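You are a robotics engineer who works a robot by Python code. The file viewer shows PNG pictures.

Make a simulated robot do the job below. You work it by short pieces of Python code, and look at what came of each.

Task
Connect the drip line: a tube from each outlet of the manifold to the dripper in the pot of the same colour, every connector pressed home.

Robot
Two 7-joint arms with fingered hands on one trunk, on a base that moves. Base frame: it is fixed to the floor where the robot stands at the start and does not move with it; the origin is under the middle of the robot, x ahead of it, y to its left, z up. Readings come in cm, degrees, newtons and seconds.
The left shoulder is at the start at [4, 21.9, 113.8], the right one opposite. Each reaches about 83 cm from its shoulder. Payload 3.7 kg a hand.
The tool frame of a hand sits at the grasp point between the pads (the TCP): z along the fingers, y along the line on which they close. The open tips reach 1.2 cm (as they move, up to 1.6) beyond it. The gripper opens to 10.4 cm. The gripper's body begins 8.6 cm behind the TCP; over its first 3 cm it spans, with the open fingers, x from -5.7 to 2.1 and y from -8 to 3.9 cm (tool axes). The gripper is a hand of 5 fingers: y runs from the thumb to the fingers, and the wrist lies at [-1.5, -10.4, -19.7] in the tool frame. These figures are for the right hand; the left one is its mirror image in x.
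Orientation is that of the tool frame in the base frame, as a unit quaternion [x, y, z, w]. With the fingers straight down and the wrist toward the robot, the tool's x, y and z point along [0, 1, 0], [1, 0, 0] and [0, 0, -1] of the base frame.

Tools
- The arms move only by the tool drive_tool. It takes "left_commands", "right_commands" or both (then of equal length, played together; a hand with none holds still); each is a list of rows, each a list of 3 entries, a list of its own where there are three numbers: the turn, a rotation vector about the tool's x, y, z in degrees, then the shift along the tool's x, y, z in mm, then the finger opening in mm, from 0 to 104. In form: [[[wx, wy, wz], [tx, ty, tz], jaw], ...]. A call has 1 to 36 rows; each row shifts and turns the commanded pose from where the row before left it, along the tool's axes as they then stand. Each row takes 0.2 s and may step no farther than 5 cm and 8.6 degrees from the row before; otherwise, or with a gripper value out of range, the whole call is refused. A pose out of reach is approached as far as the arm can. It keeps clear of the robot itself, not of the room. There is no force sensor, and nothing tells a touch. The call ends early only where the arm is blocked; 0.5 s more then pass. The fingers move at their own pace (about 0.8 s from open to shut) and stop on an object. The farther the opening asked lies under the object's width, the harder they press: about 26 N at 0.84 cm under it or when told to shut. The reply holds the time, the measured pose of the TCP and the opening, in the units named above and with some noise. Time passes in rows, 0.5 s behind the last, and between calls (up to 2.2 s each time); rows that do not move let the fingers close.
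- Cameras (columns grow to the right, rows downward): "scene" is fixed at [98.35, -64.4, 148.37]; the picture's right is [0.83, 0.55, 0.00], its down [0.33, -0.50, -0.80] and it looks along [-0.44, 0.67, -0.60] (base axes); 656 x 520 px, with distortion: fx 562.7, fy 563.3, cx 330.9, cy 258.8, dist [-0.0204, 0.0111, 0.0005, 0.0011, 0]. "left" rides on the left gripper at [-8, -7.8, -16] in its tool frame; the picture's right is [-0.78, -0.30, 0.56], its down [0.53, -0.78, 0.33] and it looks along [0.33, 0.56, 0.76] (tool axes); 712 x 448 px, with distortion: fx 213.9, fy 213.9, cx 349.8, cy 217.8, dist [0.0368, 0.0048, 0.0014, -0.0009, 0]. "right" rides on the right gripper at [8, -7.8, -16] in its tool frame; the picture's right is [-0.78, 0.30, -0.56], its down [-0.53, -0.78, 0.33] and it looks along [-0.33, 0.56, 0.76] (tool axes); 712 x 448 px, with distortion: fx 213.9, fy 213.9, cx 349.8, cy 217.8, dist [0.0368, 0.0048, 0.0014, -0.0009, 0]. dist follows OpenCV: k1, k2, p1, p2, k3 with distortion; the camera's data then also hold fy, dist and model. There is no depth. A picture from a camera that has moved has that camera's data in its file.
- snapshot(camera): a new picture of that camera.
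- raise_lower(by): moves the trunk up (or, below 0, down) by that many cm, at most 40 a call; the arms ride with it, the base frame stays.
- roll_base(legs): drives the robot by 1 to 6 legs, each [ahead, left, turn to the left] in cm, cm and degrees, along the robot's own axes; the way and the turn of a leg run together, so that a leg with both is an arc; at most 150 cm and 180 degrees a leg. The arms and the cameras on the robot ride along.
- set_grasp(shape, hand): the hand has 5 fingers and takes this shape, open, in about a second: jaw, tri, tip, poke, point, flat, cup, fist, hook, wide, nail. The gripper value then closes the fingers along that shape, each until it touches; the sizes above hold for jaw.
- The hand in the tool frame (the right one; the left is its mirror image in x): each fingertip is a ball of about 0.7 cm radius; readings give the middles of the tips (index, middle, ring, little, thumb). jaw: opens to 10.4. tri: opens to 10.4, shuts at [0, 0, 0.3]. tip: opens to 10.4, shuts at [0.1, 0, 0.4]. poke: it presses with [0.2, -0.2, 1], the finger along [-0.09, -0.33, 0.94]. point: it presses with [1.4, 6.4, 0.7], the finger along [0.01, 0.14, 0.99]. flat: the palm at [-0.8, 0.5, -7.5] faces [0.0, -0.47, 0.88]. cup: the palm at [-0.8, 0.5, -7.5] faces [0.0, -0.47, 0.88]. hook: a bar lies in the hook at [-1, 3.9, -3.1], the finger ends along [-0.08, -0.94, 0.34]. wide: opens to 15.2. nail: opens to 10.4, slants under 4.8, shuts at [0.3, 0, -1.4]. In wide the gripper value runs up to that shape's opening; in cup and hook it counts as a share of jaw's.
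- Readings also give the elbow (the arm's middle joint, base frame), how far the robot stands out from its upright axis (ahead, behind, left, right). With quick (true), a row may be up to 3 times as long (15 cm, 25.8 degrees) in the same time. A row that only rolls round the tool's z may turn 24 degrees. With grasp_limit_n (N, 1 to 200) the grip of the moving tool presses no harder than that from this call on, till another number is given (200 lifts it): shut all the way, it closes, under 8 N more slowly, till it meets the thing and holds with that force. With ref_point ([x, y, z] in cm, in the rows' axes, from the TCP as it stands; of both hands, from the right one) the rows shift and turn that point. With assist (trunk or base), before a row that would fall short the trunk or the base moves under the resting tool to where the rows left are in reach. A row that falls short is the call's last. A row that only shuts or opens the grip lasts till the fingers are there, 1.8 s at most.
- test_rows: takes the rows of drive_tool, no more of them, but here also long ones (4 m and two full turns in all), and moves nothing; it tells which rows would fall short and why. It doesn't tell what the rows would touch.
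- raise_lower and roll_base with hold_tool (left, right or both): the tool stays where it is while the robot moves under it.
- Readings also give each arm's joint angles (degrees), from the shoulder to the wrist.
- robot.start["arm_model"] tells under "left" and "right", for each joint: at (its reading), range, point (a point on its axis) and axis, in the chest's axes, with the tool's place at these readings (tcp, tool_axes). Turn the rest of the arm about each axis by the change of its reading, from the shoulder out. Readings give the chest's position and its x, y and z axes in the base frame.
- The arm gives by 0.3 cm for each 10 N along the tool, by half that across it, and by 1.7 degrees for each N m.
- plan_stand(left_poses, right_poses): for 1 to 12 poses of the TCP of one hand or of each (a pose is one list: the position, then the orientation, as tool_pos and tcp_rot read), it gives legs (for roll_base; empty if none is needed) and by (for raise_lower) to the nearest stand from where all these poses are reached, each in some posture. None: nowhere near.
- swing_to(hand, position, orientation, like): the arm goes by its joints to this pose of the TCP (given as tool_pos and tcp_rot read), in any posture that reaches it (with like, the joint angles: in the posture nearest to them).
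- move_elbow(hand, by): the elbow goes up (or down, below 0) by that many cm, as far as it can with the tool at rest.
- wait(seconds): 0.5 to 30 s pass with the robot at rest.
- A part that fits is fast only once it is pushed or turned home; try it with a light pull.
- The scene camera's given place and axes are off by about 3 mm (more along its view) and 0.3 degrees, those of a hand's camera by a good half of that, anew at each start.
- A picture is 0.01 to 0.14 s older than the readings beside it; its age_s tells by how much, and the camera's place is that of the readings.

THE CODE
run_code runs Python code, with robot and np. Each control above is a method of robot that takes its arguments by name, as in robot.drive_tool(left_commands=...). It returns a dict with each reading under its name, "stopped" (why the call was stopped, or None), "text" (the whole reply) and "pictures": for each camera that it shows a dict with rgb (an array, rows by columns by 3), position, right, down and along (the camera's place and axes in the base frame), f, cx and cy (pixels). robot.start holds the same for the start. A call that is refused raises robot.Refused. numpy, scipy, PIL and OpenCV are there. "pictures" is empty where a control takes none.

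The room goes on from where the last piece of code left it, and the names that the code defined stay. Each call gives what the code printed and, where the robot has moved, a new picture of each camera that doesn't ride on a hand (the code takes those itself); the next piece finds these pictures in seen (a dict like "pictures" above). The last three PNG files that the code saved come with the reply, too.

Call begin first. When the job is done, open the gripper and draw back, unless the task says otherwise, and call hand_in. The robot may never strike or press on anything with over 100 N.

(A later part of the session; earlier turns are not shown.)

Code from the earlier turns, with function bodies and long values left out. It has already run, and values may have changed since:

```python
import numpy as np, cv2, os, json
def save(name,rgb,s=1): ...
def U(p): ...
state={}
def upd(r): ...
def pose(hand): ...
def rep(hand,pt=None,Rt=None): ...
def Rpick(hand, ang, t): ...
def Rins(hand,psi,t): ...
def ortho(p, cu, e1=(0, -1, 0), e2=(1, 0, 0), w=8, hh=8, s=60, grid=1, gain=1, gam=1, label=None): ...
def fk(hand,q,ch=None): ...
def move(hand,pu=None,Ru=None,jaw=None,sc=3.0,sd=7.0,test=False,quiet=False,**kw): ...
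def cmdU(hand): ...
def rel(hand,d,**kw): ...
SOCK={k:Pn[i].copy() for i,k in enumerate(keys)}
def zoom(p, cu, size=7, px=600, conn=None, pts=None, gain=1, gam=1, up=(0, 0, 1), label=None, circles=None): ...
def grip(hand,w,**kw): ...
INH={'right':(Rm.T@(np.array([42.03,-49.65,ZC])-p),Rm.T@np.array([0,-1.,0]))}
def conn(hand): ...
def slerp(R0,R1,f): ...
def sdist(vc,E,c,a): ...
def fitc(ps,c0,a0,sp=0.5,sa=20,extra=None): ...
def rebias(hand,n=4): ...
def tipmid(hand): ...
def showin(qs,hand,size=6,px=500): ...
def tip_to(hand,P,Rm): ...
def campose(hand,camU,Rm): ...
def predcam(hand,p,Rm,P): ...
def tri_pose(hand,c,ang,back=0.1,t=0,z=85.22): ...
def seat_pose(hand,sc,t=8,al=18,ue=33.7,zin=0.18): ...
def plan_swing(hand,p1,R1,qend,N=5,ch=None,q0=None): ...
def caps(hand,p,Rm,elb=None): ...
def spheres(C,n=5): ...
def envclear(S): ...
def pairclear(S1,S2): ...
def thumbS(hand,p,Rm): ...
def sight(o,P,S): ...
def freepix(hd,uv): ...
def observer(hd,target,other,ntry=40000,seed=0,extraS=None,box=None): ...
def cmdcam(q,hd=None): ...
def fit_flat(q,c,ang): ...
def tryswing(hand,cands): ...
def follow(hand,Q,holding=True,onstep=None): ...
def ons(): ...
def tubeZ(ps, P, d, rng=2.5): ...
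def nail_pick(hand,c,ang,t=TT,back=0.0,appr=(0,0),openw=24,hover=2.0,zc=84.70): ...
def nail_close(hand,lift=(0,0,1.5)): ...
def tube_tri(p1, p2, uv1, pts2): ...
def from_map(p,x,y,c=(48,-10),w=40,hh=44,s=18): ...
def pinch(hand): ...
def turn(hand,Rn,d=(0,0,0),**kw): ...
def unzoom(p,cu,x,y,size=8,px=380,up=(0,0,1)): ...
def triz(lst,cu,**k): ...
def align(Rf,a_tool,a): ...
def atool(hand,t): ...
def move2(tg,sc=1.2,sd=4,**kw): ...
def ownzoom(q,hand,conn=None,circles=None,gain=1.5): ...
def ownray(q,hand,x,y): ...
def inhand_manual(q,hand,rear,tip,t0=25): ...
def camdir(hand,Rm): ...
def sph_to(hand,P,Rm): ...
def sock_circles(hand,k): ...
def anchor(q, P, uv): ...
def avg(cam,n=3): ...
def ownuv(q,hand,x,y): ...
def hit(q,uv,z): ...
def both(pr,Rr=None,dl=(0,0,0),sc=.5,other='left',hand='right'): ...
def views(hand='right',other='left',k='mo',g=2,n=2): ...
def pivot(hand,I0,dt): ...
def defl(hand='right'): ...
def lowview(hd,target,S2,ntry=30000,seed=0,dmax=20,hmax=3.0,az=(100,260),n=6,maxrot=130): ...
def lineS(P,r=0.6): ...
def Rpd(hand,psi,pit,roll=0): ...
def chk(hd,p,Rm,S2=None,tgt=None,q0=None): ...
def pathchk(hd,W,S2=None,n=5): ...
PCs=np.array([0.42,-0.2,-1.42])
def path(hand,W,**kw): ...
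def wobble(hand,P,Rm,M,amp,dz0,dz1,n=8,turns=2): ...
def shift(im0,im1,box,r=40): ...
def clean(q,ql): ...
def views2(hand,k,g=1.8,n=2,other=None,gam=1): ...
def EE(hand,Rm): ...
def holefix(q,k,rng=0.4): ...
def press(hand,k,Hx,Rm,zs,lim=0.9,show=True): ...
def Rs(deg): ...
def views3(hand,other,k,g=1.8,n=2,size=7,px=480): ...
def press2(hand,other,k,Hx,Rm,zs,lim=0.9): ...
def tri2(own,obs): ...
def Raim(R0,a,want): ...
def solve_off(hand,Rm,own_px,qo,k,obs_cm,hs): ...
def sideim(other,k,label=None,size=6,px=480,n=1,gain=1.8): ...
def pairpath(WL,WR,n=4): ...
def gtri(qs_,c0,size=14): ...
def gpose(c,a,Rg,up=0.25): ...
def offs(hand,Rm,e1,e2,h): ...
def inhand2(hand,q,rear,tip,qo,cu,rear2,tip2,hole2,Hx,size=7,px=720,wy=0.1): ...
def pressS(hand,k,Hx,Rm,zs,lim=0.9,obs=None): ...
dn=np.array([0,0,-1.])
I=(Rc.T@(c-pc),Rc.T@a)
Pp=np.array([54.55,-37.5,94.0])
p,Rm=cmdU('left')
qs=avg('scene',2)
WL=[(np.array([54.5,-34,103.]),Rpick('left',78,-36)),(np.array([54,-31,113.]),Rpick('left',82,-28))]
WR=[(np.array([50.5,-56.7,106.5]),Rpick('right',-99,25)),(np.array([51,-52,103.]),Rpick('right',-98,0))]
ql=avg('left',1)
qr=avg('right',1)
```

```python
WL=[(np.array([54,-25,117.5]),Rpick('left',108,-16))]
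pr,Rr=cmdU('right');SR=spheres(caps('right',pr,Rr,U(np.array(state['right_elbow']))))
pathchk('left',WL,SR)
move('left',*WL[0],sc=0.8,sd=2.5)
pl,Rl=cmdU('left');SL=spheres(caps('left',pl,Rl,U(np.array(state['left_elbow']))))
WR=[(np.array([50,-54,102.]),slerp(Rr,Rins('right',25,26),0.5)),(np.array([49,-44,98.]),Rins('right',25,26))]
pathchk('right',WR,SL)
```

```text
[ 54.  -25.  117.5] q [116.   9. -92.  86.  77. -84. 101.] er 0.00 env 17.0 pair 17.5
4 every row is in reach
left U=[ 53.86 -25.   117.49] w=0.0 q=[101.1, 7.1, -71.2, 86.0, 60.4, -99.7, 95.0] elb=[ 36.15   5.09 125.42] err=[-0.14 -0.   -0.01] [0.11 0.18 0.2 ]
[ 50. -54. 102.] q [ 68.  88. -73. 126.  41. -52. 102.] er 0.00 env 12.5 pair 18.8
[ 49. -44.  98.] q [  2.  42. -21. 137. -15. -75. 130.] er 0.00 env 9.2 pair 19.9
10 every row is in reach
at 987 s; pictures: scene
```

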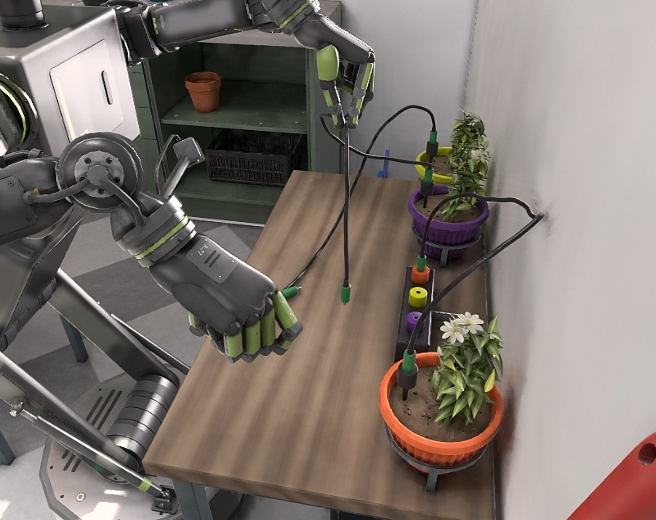

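```python
WR[1]=(np.array([50.5,-44.5,98.5]),Rins('right',25,26))
move('right',*WR[0],sc=2,sd=6,jaw=32);move('right',*WR[1],sc=2,sd=6)
ql=avg('left',2); qr=avg('right',2); qs=avg('scene',2)
c0=np.array([56,-37,96.5])
save('b.png',np.hstack([zoom(x,c0,size=14,px=480,gain=1.5,conn=(c0,np.array([0,0,-1.]))) for x in (ql,qr,qs)]))
save('a.png',np.vstack([ql['rgb'],qr['rgb']]),1.5)
```

```text
right U=[ 49.82 -54.19 102.15] w=3.23 q=[88.0, 88.3, -93.0, 126.5, 40.6, -51.4, 102.8] elb=[  8.41 -72.22 118.62] err=[-0.18 -0.19  0.15] [ 0.14  0.08 -0.28]
right U=[ 50.45 -44.47  98.52] w=3.23 q=[61.8, 66.9, -90.1, 134.9, -7.0, -82.7, 172.2] elb=[ 18.35 -68.99 112.07] err=[-0.05  0.03  0.02] [ 0.32  0.09 -0.23]
at 992 s; pictures: scene, b.png, a.png
```

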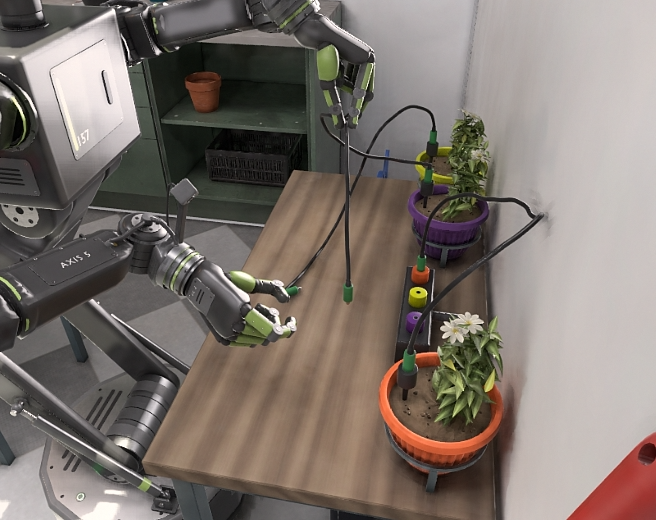

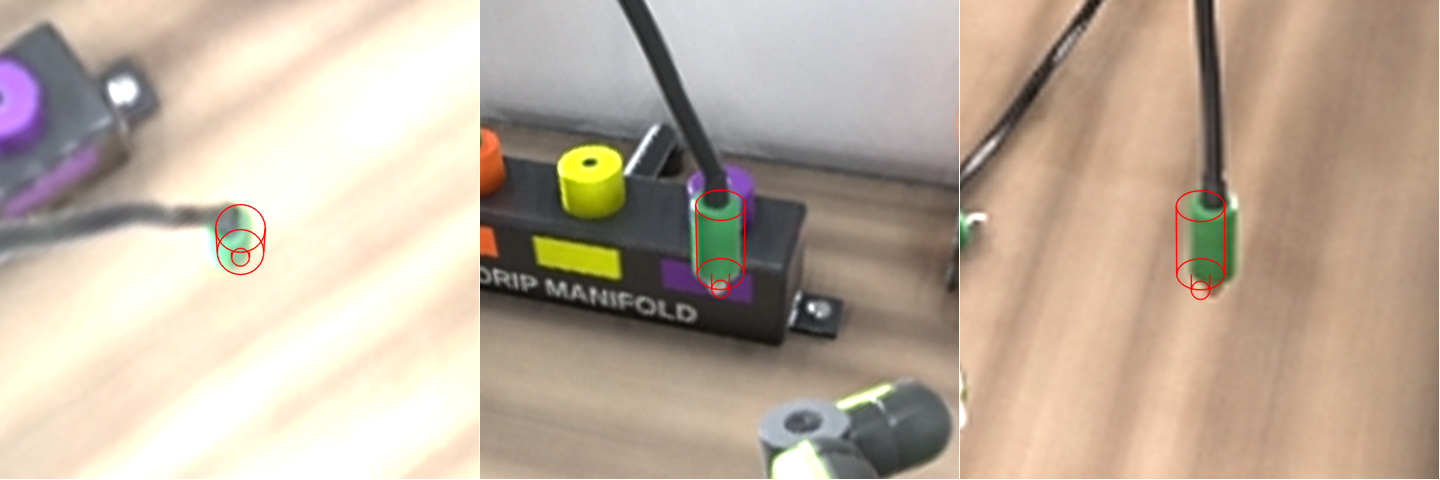

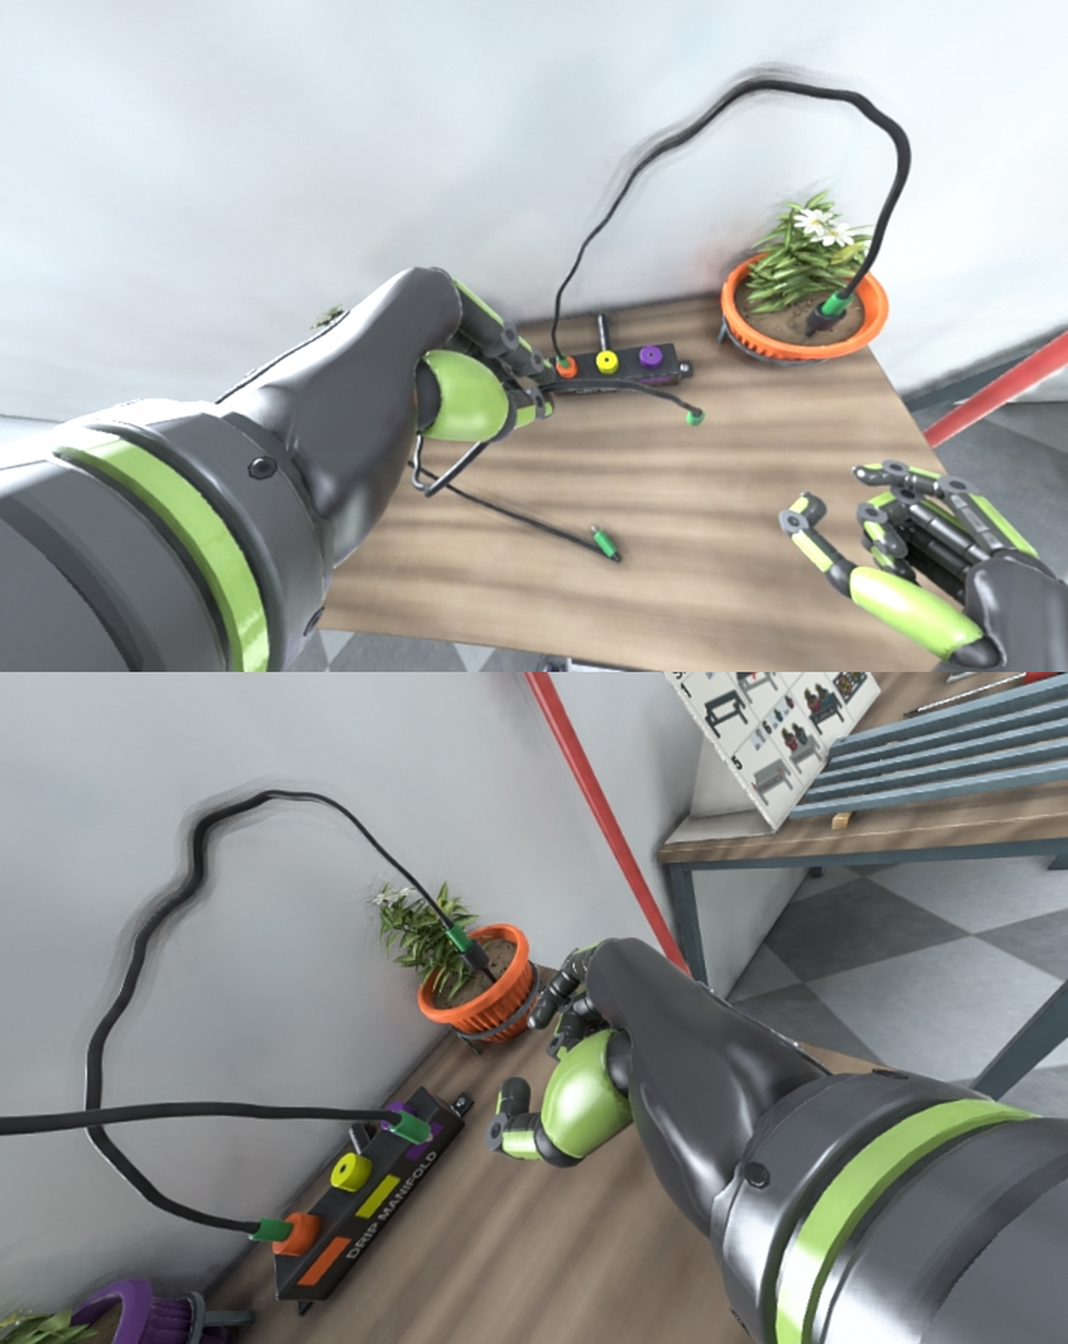

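```python
r=upd(robot.move_elbow(hand='right',by=-13));rep('right')
c1,a1=fitc([qr,qs],[56.4,-36.8,96.3],np.array([0,0,-1.]),sp=0.6,sa=8);print(c1,a1)
TI=25
Rg=Raim(Rins('right',17,TI),atool('right',TI),a1)
def gposeR(c,a,Rg,up=0.25): return c-a*up-Rg@PCs
pg=gposeR(c1,a1,Rg)
appr=Rg@np.array([np.sin(np.radians(TI)),0,np.cos(np.radians(TI))]);print(pg,appr)
pathchk('right',[(pg-appr*6,Rg),(pg-appr*3,Rg),(pg,Rg)],SL)
move('right',pg-appr*6,Rg,sc=1.5,sd=5);move('right',pg-appr*3,Rg,sc=1.0)
ql=avg('left',2); qr=avg('right',2); qs=avg('scene',2)
c1,a1=fitc([qr,qs],c1,a1,sp=0.5,sa=8);print(c1,a1)
save('b.png',np.hstack([zoom(x,c1,size=9,px=480,gain=g,conn=(c1,a1)) for x,g in ((ql,1),(qr,1.5),(qs,1.5))]))
```

```text
right U=[ 50.37 -44.46  98.46] w=3.23 q=[11.2, 50.8, -30.0, 134.9, -11.6, -77.3, 140.3] elb=[ 11.02 -64.68  98.91]
[ 56.26 -36.8   96.49] [-0.    0.01 -1.  ]
[ 57.38 -36.66  95.76] [0.96 0.29 0.  ]
[ 51.64 -38.41  95.75] q [  2.   8. -19. 127. -38. -72. 114.] er 0.00 env 6.9 pair 14.3
[ 54.51 -37.53  95.76] q [  7.   7. -21. 121. -38. -72. 116.] er 0.00 env 6.9 pair 11.8
[ 57.38 -36.66  95.76] q [ 12.   6. -22. 115. -37. -71. 117.] er 0.00 env 5.6 pair 9.5
4 every row is in reach
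right U=[ 51.72 -38.52  95.81] w=3.23 q=[16.5, 31.3, -41.3, 127.4, -29.9, -89.5, 139.1] elb=[ 14.68 -56.43  92.46] err=[ 0.08 -0.11  0.06] [ 0.16  0.07 -0.34]
right U=[ 54.61 -37.59  95.88] w=3.23 q=[20.9, 28.5, -41.6, 121.7, -28.4, -87.9, 138.4] elb=[ 16.93 -54.93  92.71] err=[ 0.11 -0.05  0.12] [ 0.17  0.13 -0.37]
[ 56.25 -36.7   96.46] [-0.01  0.   -1.  ]
at 997 s; pictures: scene, b.png
```

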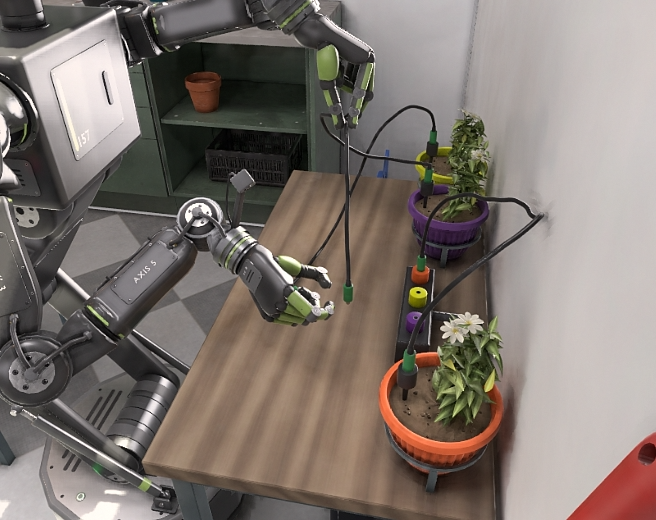

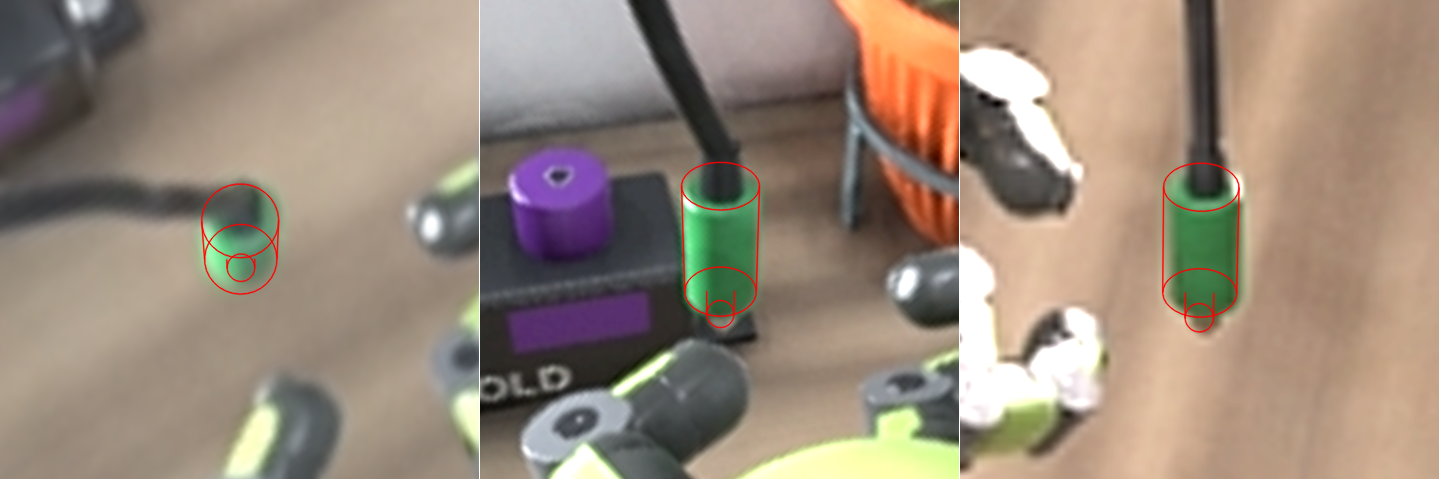

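```python
rebias('right',2)
c1=c1+[0.06,0,-0.03]
Rg=Rins('right',17,TI);a1=np.array([0,0,-1.])
pg=gposeR(c1,a1,Rg,0.25)
move('right',pg,Rg,sc=0.6)
upd(robot.wait(seconds=0.6))
ql=avg('left',2); qr=avg('right',2); qs=avg('scene',2)
c2,a2=fitc([qr,qs],c1,a1,sp=0.2,sa=4);print(c2,a2)
p,Rm=cmdU('right');print('in tool',Rm.T@(c2-p),Rm.T@a2,tipmid('right'))
tips=[p+Rm@np.array(state['right_fingertips'][i]) for i in (0,4)]
save('b.png',np.hstack([zoom(x,c1,size=9,px=480,gain=g,conn=(c2,a2),pts=tips) for x,g in ((ql,1),(qr,1.5),(qs,1.3))]))
```

```text
right U=[ 57.37 -36.72  95.78] w=3.23 q=[24.2, 25.5, -41.7, 115.4, -28.3, -84.8, 137.9] elb=[ 18.62 -53.15  92.69] err=[-0.05 -0.15  0.08] [ 0.29 -0.31  0.  ]
[ 56.28 -36.78  96.46] [ 0.04  0.   -1.  ]
in tool [ 0.2  -0.14 -1.37] [-0.89  0.01  0.46] [ 0.21 -0.03 -1.4 ]
at 1000 s; pictures: scene, b.png
```

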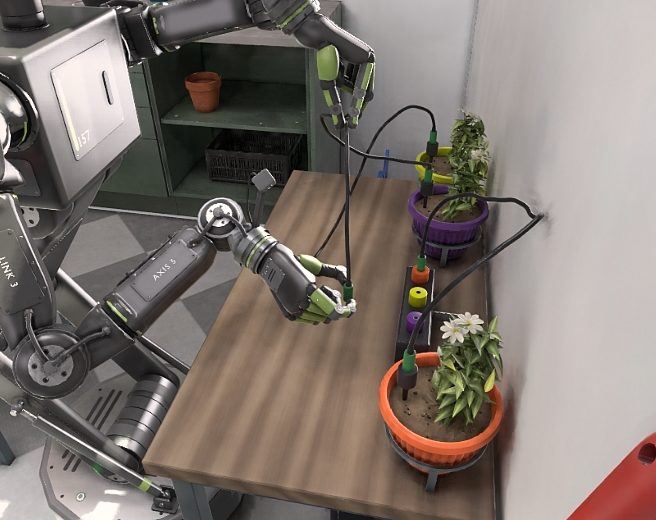

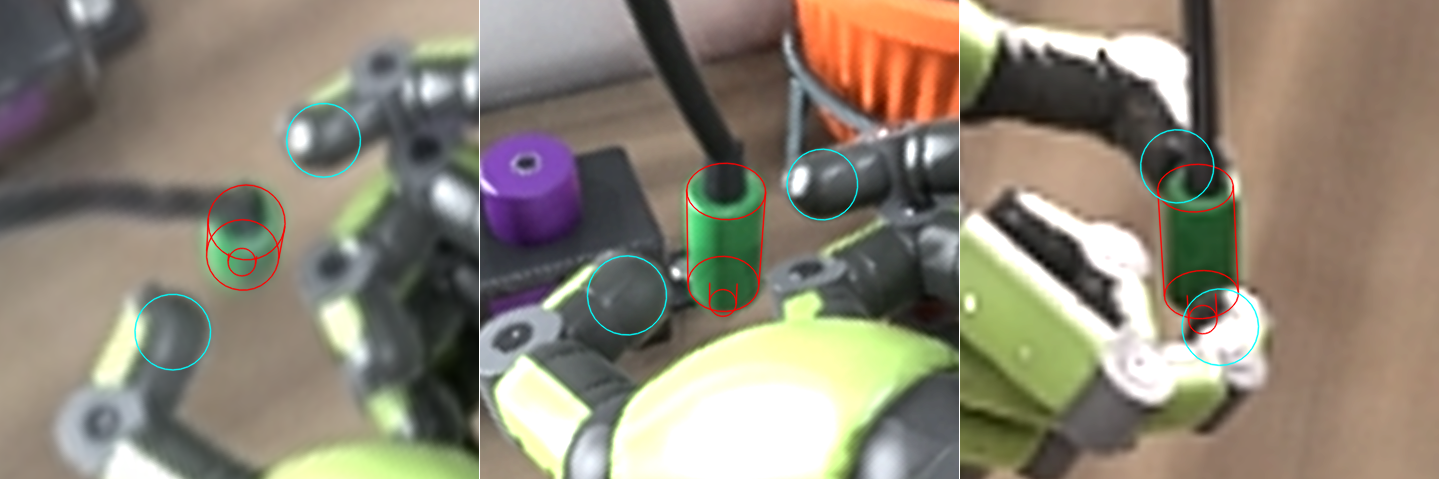

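```python
grip('right',0,grasp_limit_n=5);upd(robot.wait(seconds=0.7));q1=avg('right',1)
grip('right',0,grasp_limit_n=200);upd(robot.wait(seconds=0.7))
ql=avg('left',2); qr=avg('right',2); qs=avg('scene',2)
print(state['right_width'],tipmid('right'))
INH['right']=(np.array([0.2,-0.2,-1.35]),atool('right',TI))
cw,aw=conn('right')
save('a.png',np.hstack([ownzoom(q1,'right',conn=INH['right']),ownzoom(qr,'right',conn=INH['right'])]))
save('b.png',np.hstack([zoom(x,cw,size=7,px=600,gain=g,conn=(cw,aw)) for x,g in ((ql,1),(qs,1.4))]))
```

```text
right w 0.82 [[0.36, 1.0, -1.33], [-0.91, -0.25, -5.24], [0.41, -1.39, -1.47]]
right w 0.69 [[0.52, 0.85, -1.37], [-0.87, -0.29, -5.68], [0.3, -1.28, -1.54]]
0.62 [ 0.29 -0.16 -1.42]
at 1003 s; pictures: scene, a.png, b.png
```

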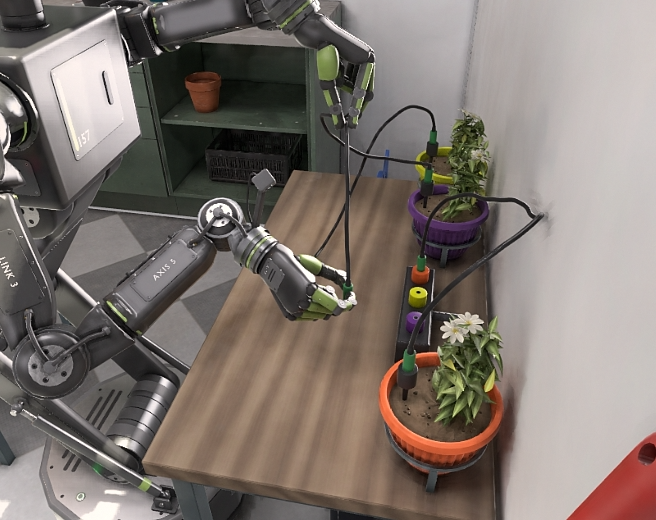

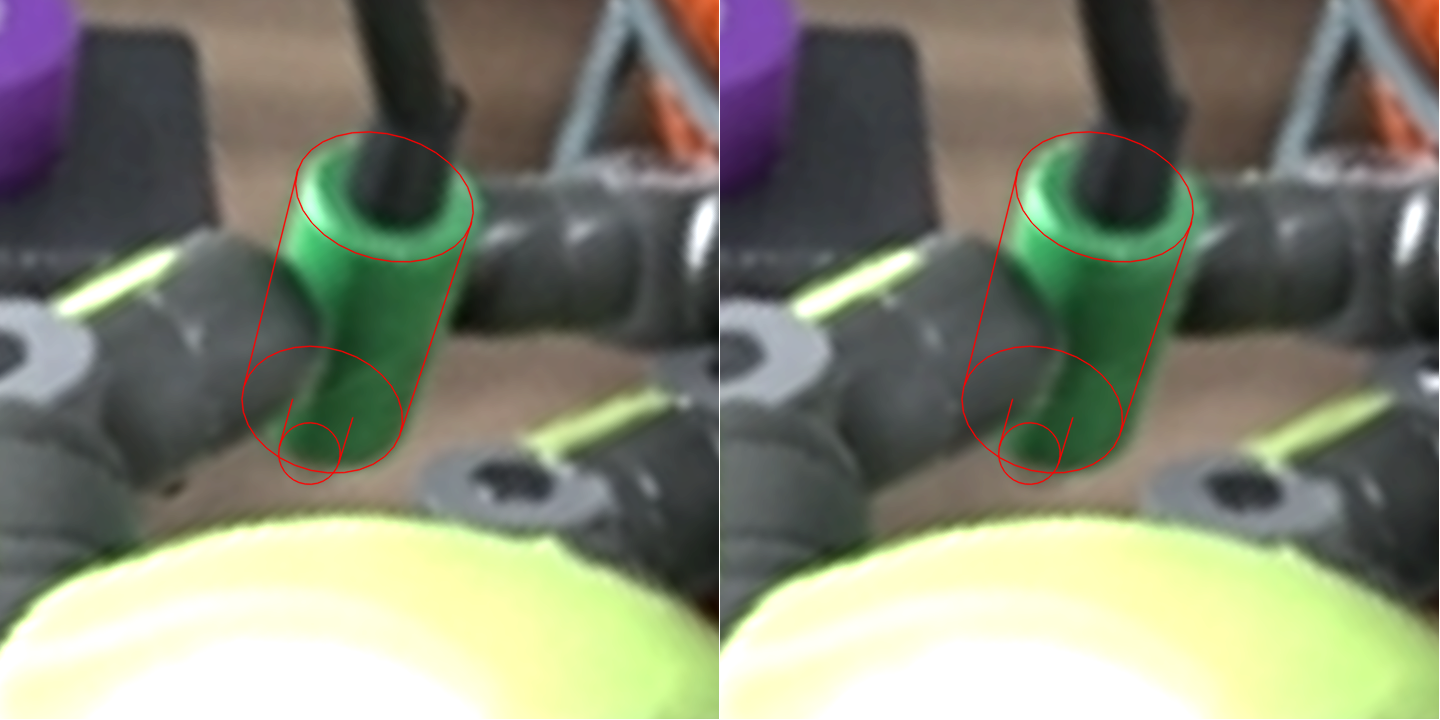

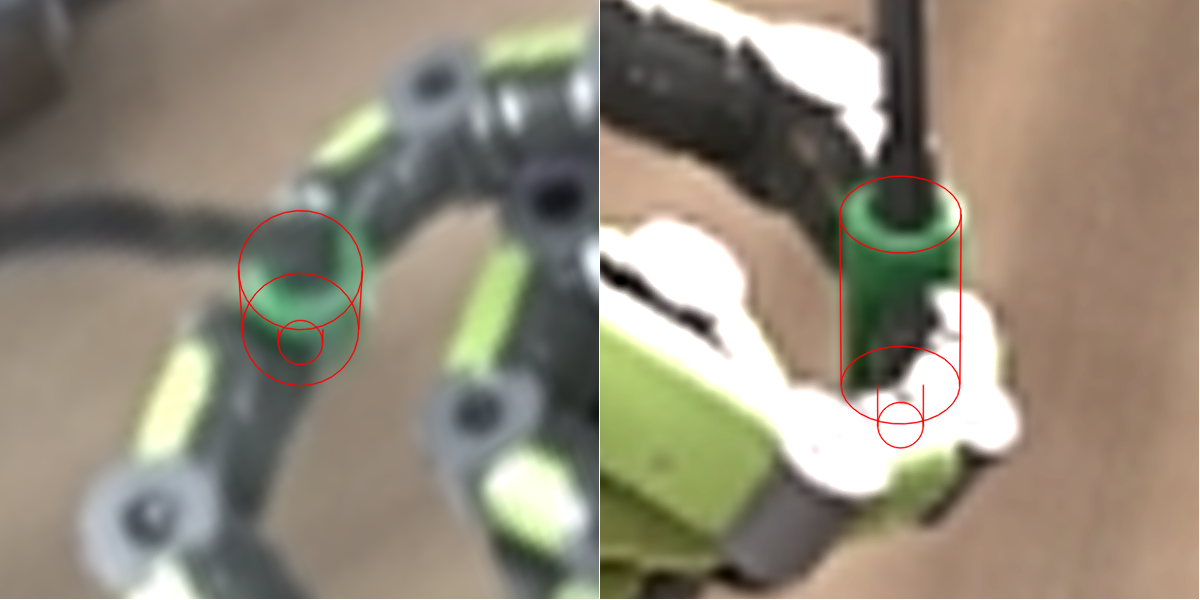

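```python
INH['right']=inhand_manual(qr,'right',(400,200),(320,458))
RR=Raim(Rins('right',17,TI),INH['right'][1],[0,0,-1])
d=offs('right',RR,-1.45,-0.75,0.9);print(d)
tg=sph_to('right',SOCK['mp']+d,RR)
pl=cmdU('left')[0]+tg-cmdU('right')[0]
pairpath([(pl,cmdU('left')[1])],[(tg,RR)])
q=chk('right',tg,RR);print(fk('right',q)[2][3])
both(tg+[-2,0,1.2],RR,sc=0.7)
both(tg,RR,sc=0.4)
for i in range(2): move('right',tg,RR,quiet=True)
rebias('right',3)
move('right',tg,RR)
(qr,ql,qs),im=views3('right','left','mp',g=1.3)
save('a.png',im)
Hx=holefix(qr,'mp')
save('b.png',np.hstack([ownzoom(qr,'right',conn=INH['right'],gain=1.5),ortho(qr,SOCK['mp'],w=4,hh=4,s=180,gain=1.5)]))
```

```text
in hand [ 0.18 -0.13 -1.46] [-0.91 -0.01  0.43] t=25.2 res [ 0.02 -0.57  0.3   0.62 -0.1 ]
[-1.8   1.96  0.9 ]
pair 9.4 [108.  11. -90.  72.  71. -78.  86.] [ 26.   3. -28.  91. -40. -67. 129.] er 0.00 0.00 dist 24.9
2 every row is in reach
2 every row is in reach
tcp [ 65.72 -32.08  93.04] cam [ 52.82 -27.78 107.03] q [ 29.   9. -36.  91. -36. -71. 135.] er 0.00 env -2.2 pair 99.0 
[ 22.28 -44.28  92.01]
right U=[ 63.58 -32.24  94.36] w=0.62 q=[32.6, 16.3, -45.1, 97.8, -30.3, -80.0, 140.4] elb=[ 23.11 -48.21  93.43] err=[-0.14 -0.16  0.12] [ 0.15 -0.44 -0.07]
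left U=[ 60.13 -20.44 116.11] w=0.0 q=[99.1, 11.5, -72.7, 78.4, 59.1, -91.7, 85.1] elb=[ 36.37   7.69 124.52] err=[-0.16  0.07  0.07] [-0.05  0.19  0.19]
right U=[ 65.6  -32.31  93.24] w=0.62 q=[33.9, 15.0, -44.7, 91.8, -30.6, -76.1, 141.9] elb=[ 23.94 -47.62  93.92] err=[-0.12 -0.23  0.2 ] [ 0.15 -0.44 -0.07]
left U=[ 62.09 -20.48 114.8 ] w=0.0 q=[97.9, 10.3, -73.3, 73.9, 57.9, -88.8, 82.5] elb=[ 36.11   7.01 123.71] err=[-0.19  0.03 -0.04] [0.02 0.1  0.2 ]
right U=[ 65.81 -32.06  93.05] w=0.61 q=[34.2, 14.5, -44.8, 91.2, -30.4, -76.2, 141.5] elb=[ 24.15 -47.21  94.19] err=[0.1  0.02 0.01] [0.13 0.23 0.03]
hole [-0.07 -0.11  0.  ] score 29
at 1010 s; pictures: scene, a.png, b.png
```

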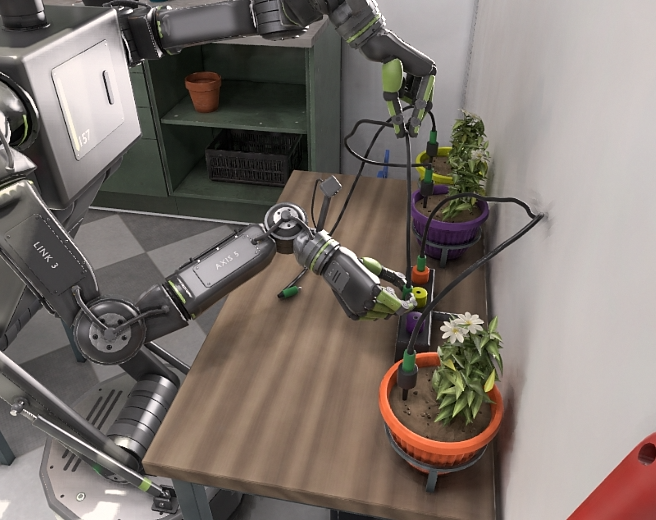

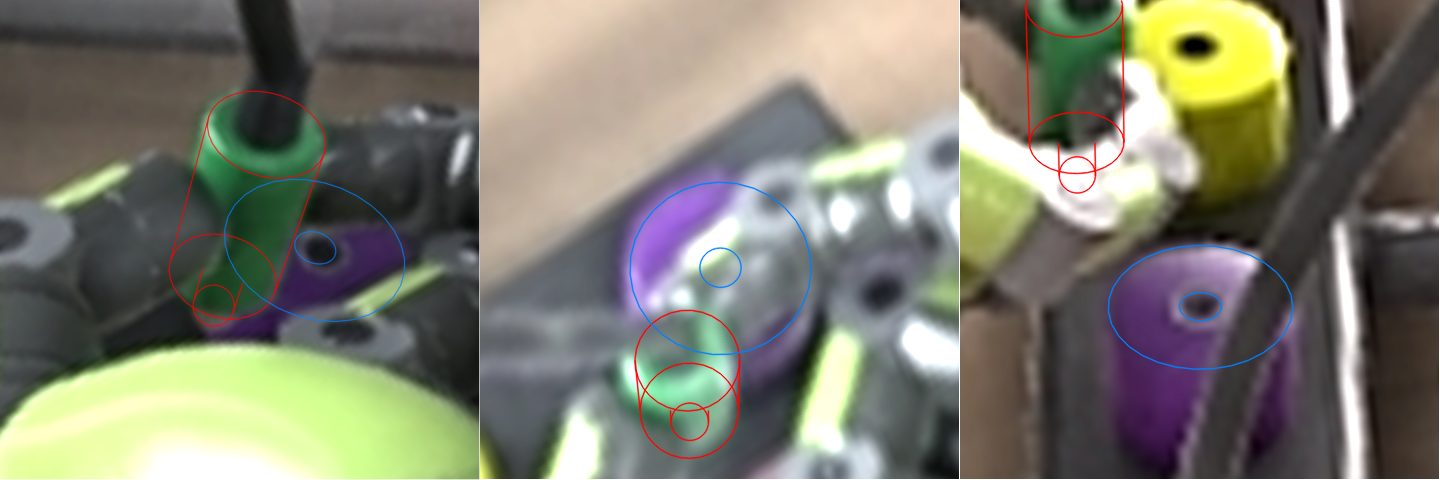

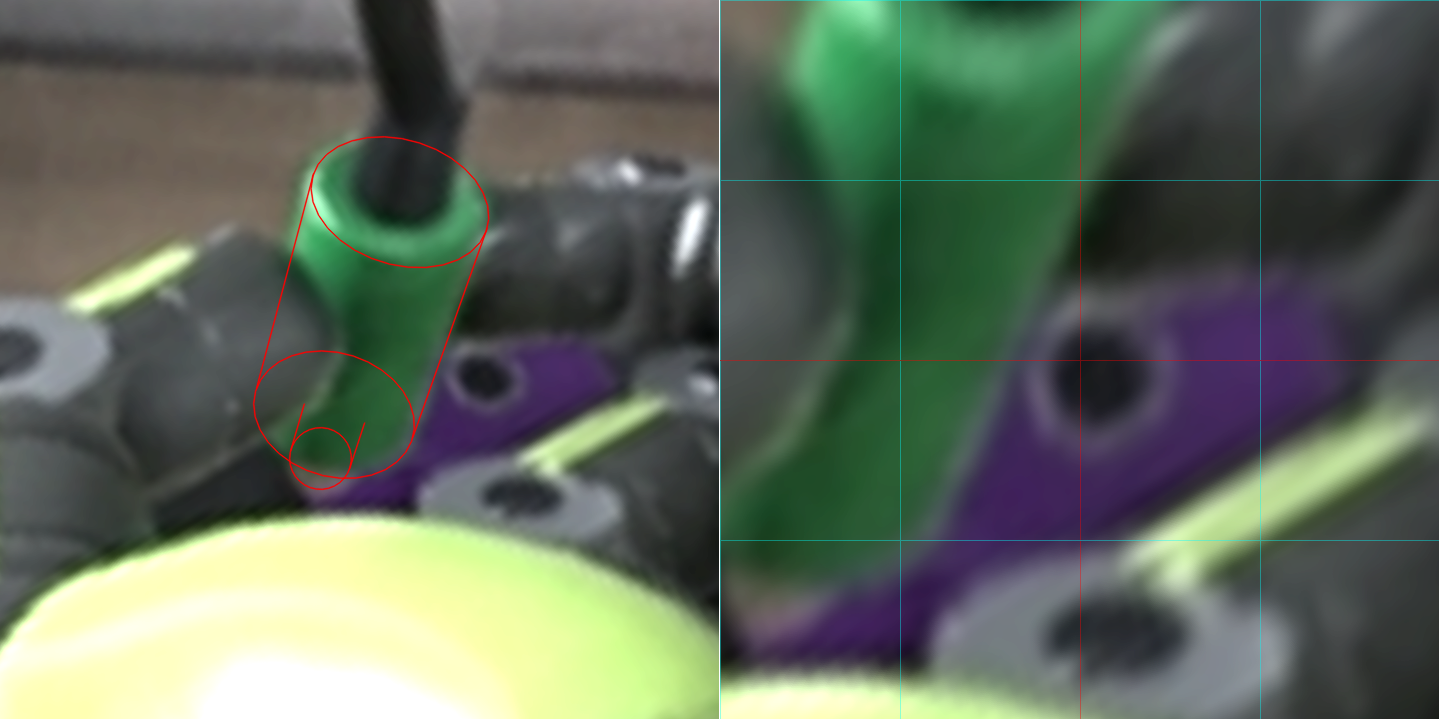

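```python
both(sph_to('right',Hx+[0,0,0.6],RR),RR,sc=0.4)
qr=avg('right',3);qs=avg('scene',4);ql=avg('left',3);cw,aw=conn('right')
ci=[(SOCK['mp'],np.array([0,0,1.]),.31),(SOCK['mp'],np.array([0,0,1.]),1.36),(SOCK['my'],np.array([0,0,1.]),.31),(SOCK['my'],np.array([0,0,1.]),1.36)]
cu=SOCK['mp']+[0,0,2.3]
save('a.png',np.hstack([ownzoom(qr,'right',conn=INH['right'],circles=sock_circles('right','mp'),gain=2.0),zoom(qs,cu,size=7,px=720,gain=1.2,conn=(cw,aw),circles=ci)]))
save('b.png',np.hstack([zoom(ql,cu,size=7,px=720,gain=1.0,conn=(cw,aw),circles=ci),zoom(qs,cu,size=7,px=720,gain=1.2)]))
```

```text
right U=[ 67.5  -34.01  92.58] w=0.61 q=[35.8, 16.4, -44.3, 88.1, -28.1, -72.8, 142.4] elb=[ 24.75 -48.37  94.81] err=[ 0.05  0.14 -0.16] [0.13 0.23 0.03]
left U=[ 63.8  -22.43 114.47] w=0.0 q=[98.1, 5.2, -73.7, 65.8, 56.9, -86.5, 80.3] elb=[ 36.29   4.16 124.03] err=[-0.22  0.15 -0.07] [-0.05  0.19  0.19]
at 1012 s; pictures: scene, a.png, b.png
```

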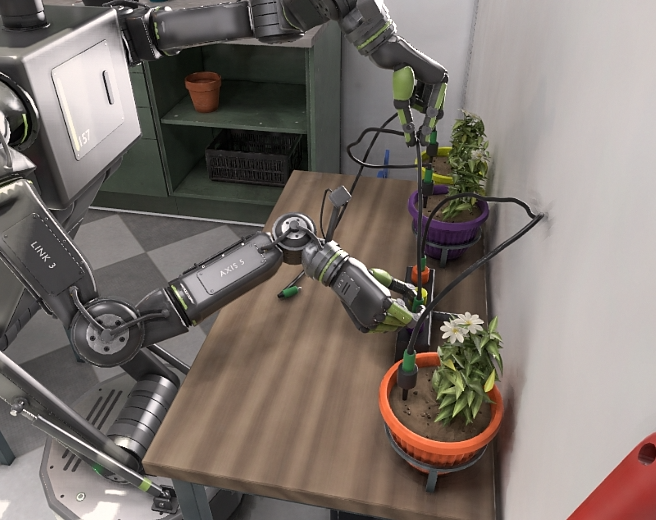

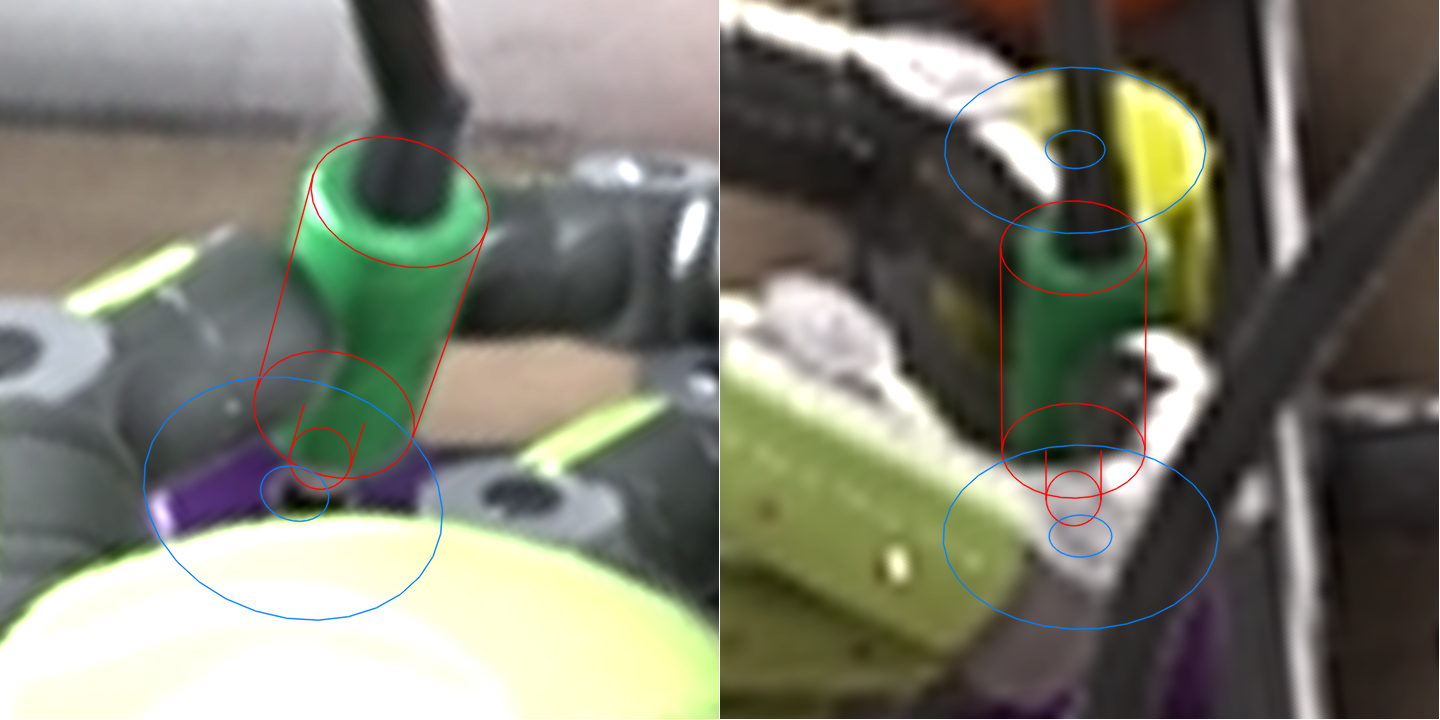

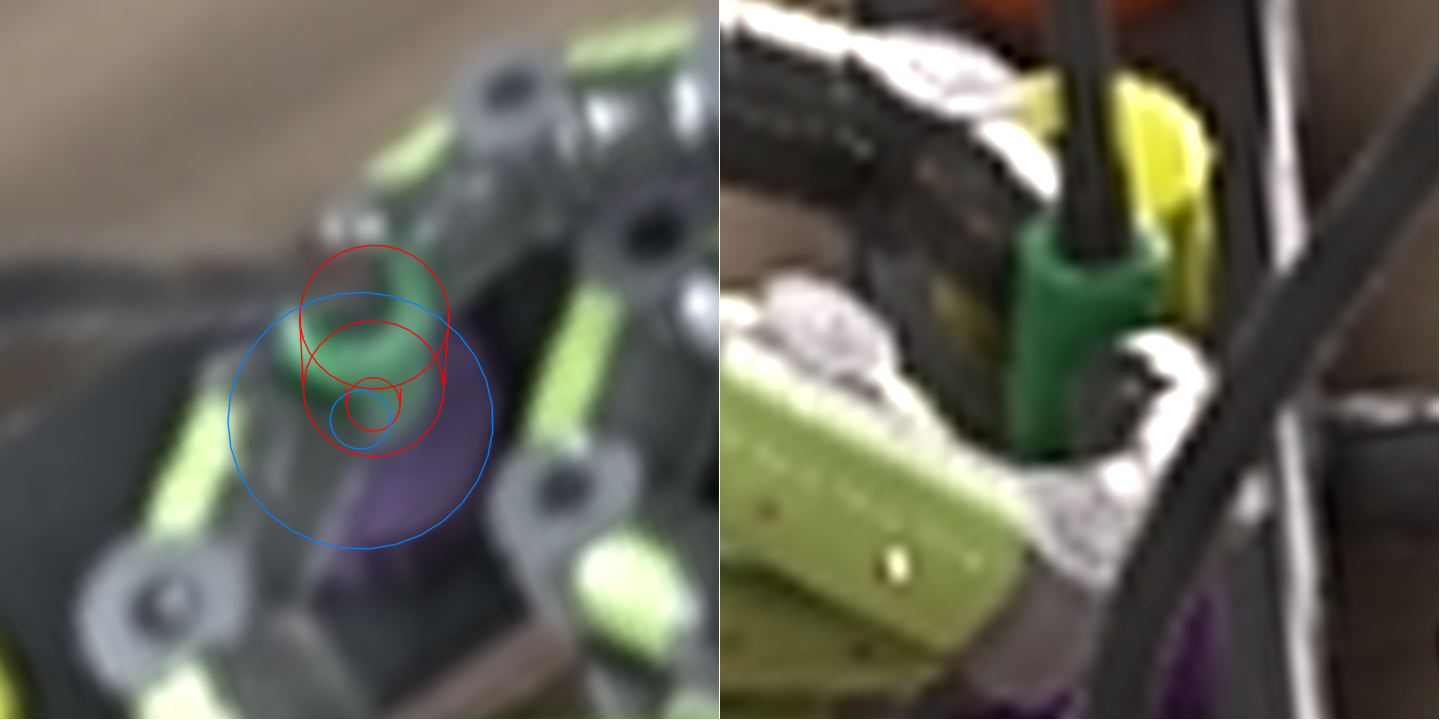

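```python
Hx=Hx+[-0.03,0,0.18]
RR=Raim(RR,INH['right'][1],[0.018,0,-1])
fk0=[]
for i in range(3):
    move('right',sph_to('right',Hx+[0,0,0.4],RR),RR,sc=.1,quiet=True);fk0.append(fk('right',np.array(state['right_joint angles']))[0]-cmdU('right')[0]);print(U(pose('right')[0])-cmdU('right')[0])
FK0=np.mean(fk0,0);print(FK0)
rel('left',[0,0,-0.8],sc=.5,quiet=True)
o,d=pressS('right','mp',Hx,RR,[0.2,0.0,-0.2,-0.4,-0.6],lim=0.5)
save('a.png',np.hstack(o))
```

```text
[ 0.14  0.2  -0.08]
[ 0.14  0.21 -0.09]
[ 0.14  0.21 -0.09]
[-0.09  0.22  0.08]
cmd 0.20 defl [-0.    0.04  0.02] sphere depth 0.22 w 0.58
cmd 0.00 defl [ 0.06 -0.09  0.04] sphere depth 0.04 w 0.58
cmd -0.20 defl [ 0.07 -0.07  0.08] sphere depth -0.12 w 0.58
cmd -0.40 defl [-0.01 -0.05  0.18] sphere depth -0.22 w 0.58
cmd -0.60 defl [-0.02 -0.04  0.23] sphere depth -0.37 w 0.59
at 1017 s; pictures: scene, a.png
```

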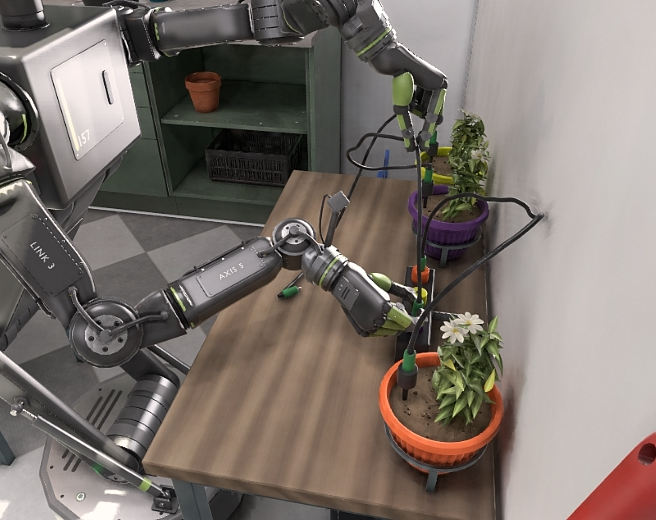

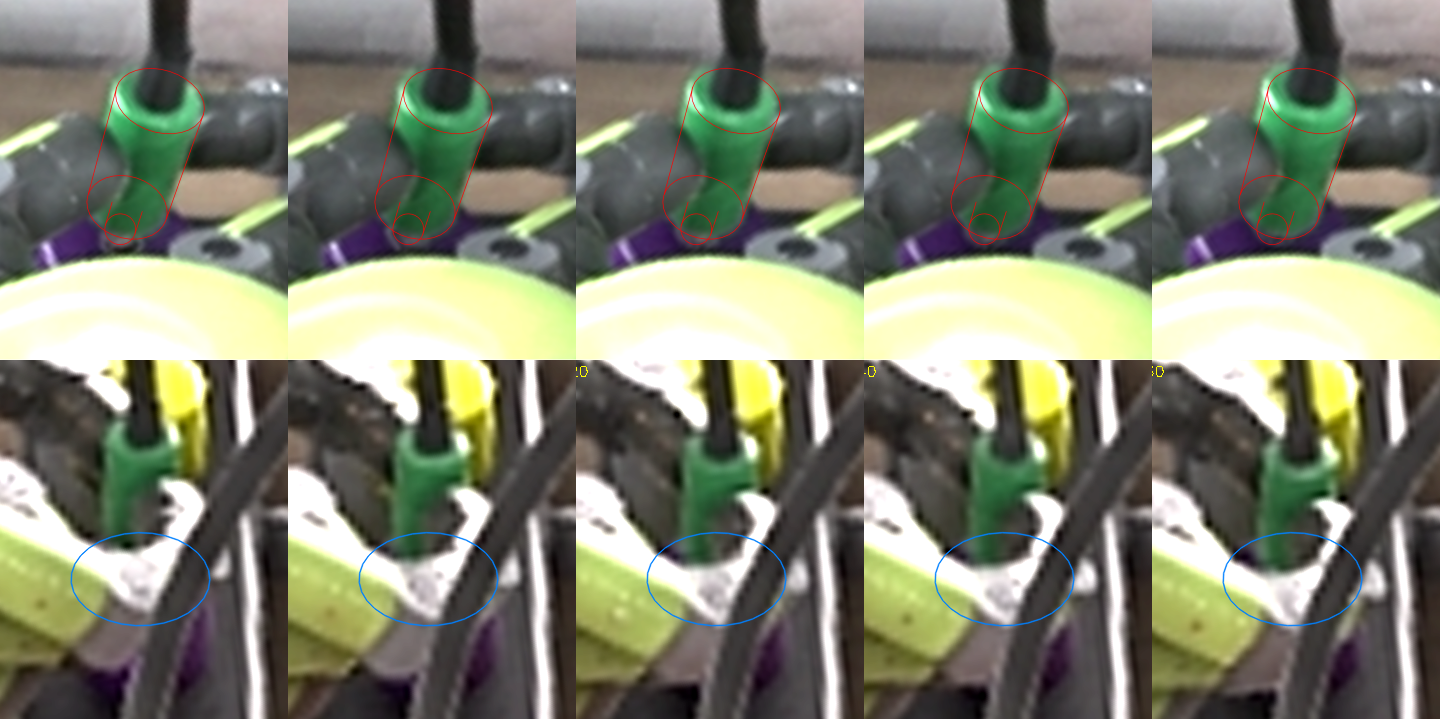

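```python
Hx=Hx+[-0.1,0,0]
o,d=pressS('right','mp',Hx,RR,[-0.8,-1.0,-1.2,-1.35,-1.5],lim=0.85)
save('a.png',np.hstack(o))
```

```text
cmd -0.80 defl [ 0.04 -0.13  0.38] sphere depth -0.42 w 0.59
cmd -1.00 defl [ 0.07 -0.08  0.68] sphere depth -0.32 w 0.66
cmd -1.20 defl [ 0.08 -0.04  0.77] sphere depth -0.43 w 0.64
cmd -1.35 defl [ 0.21 -0.01  0.66] sphere depth -0.69 w 0.64
cmd -1.50 defl [ 0.14 -0.02  0.65] sphere depth -0.85 w 0.64
at 1021 s; pictures: scene, a.png
```

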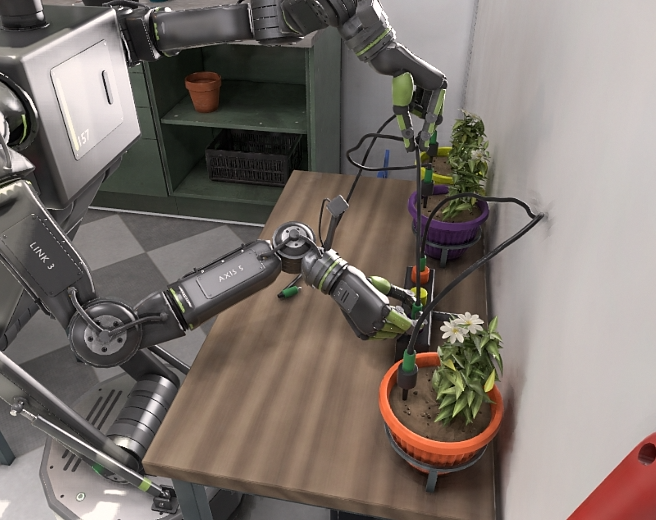

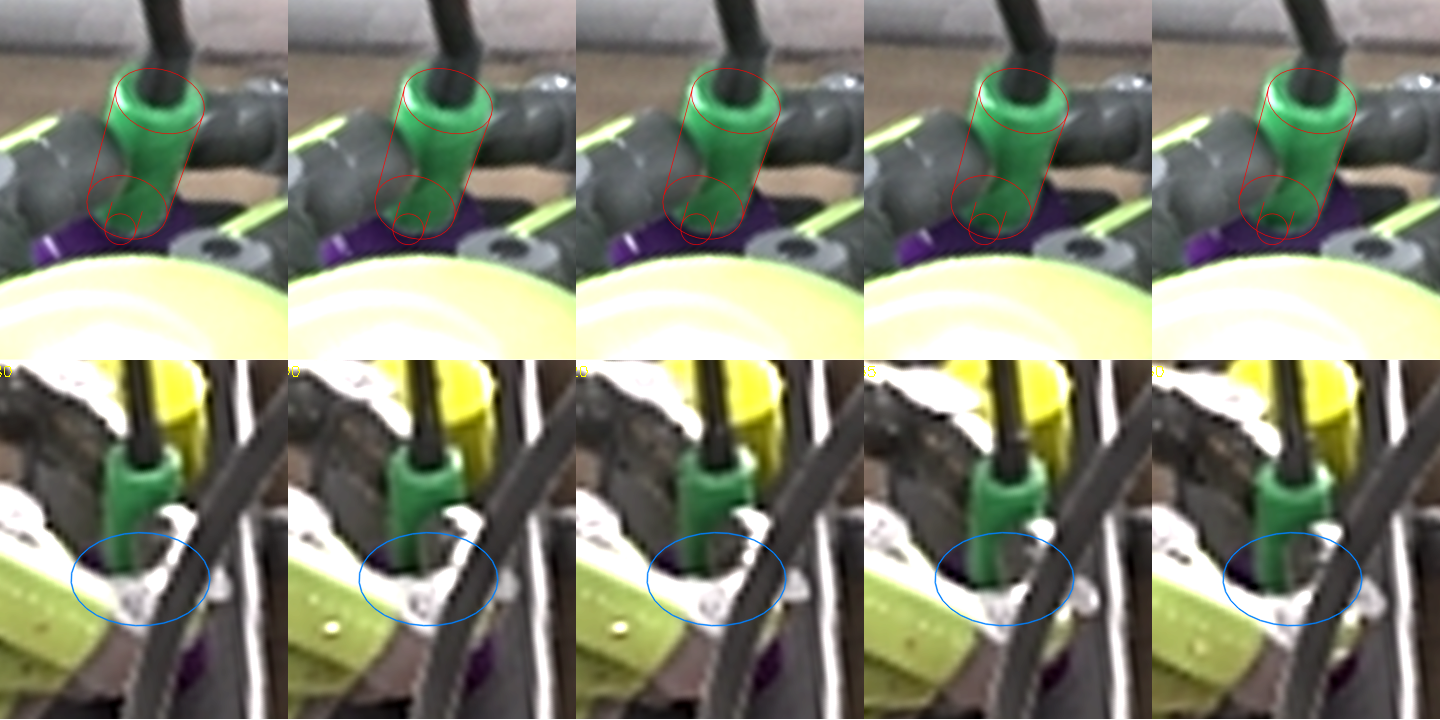

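```python
o,d=pressS('right','mp',Hx,RR,[-1.62,-1.72,-1.2,-0.9],lim=0.95)
save('b.png',np.hstack(o))
grip('right',26)
appr=RR@np.array([np.sin(np.radians(TI)),0,np.cos(np.radians(TI))]);appr[2]=0
rel('right',-appr*3+[0,0,0.3],sc=0.6);rel('right',-appr*3+[0,0,0.3],sc=1.0)
qr=avg('right',3);qs=avg('scene',3)
cs=SOCK['mp']+[0,0,1.3]
save('a.png',np.hstack([zoom(x,cs,size=7,px=480,gain=1.7,conn=(cs,dn)) for x in (qr,qs)]+[zoom(qr,cs,size=7,px=480,gain=1.7)]))
```

```text
cmd -1.62 defl [ 0.17 -0.03  0.76] sphere depth -0.86 w 0.68
cmd -1.72 defl [ 0.14 -0.02  0.82] sphere depth -0.90 w 0.68
cmd -1.20 defl [ 0.07 -0.08  0.36] sphere depth -0.84 w 0.67
cmd -0.90 defl [ 0.04 -0.03 -0.  ] sphere depth -0.90 w 0.62
right w 2.63 [[0.21, 1.99, -1.43], [-0.85, -0.41, -4.69], [0.21, -2.16, -1.57]]
right U=[ 64.56 -34.97  91.76] w=2.59 q=[30.8, 19.4, -44.5, 94.6, -30.4, -74.2, 143.8] elb=[ 21.89 -49.79  93.77] err=[0.13 0.05 0.02] [-0.03  0.19 -0.03]
right U=[ 61.63 -35.85  92.04] w=2.59 q=[26.8, 22.2, -43.6, 102.0, -30.8, -76.8, 142.7] elb=[ 20.16 -51.26  92.79] err=[0.07 0.05 0.  ] [ 0.14  0.27 -0.04]
at 1028 s; pictures: scene, b.png, a.png
```

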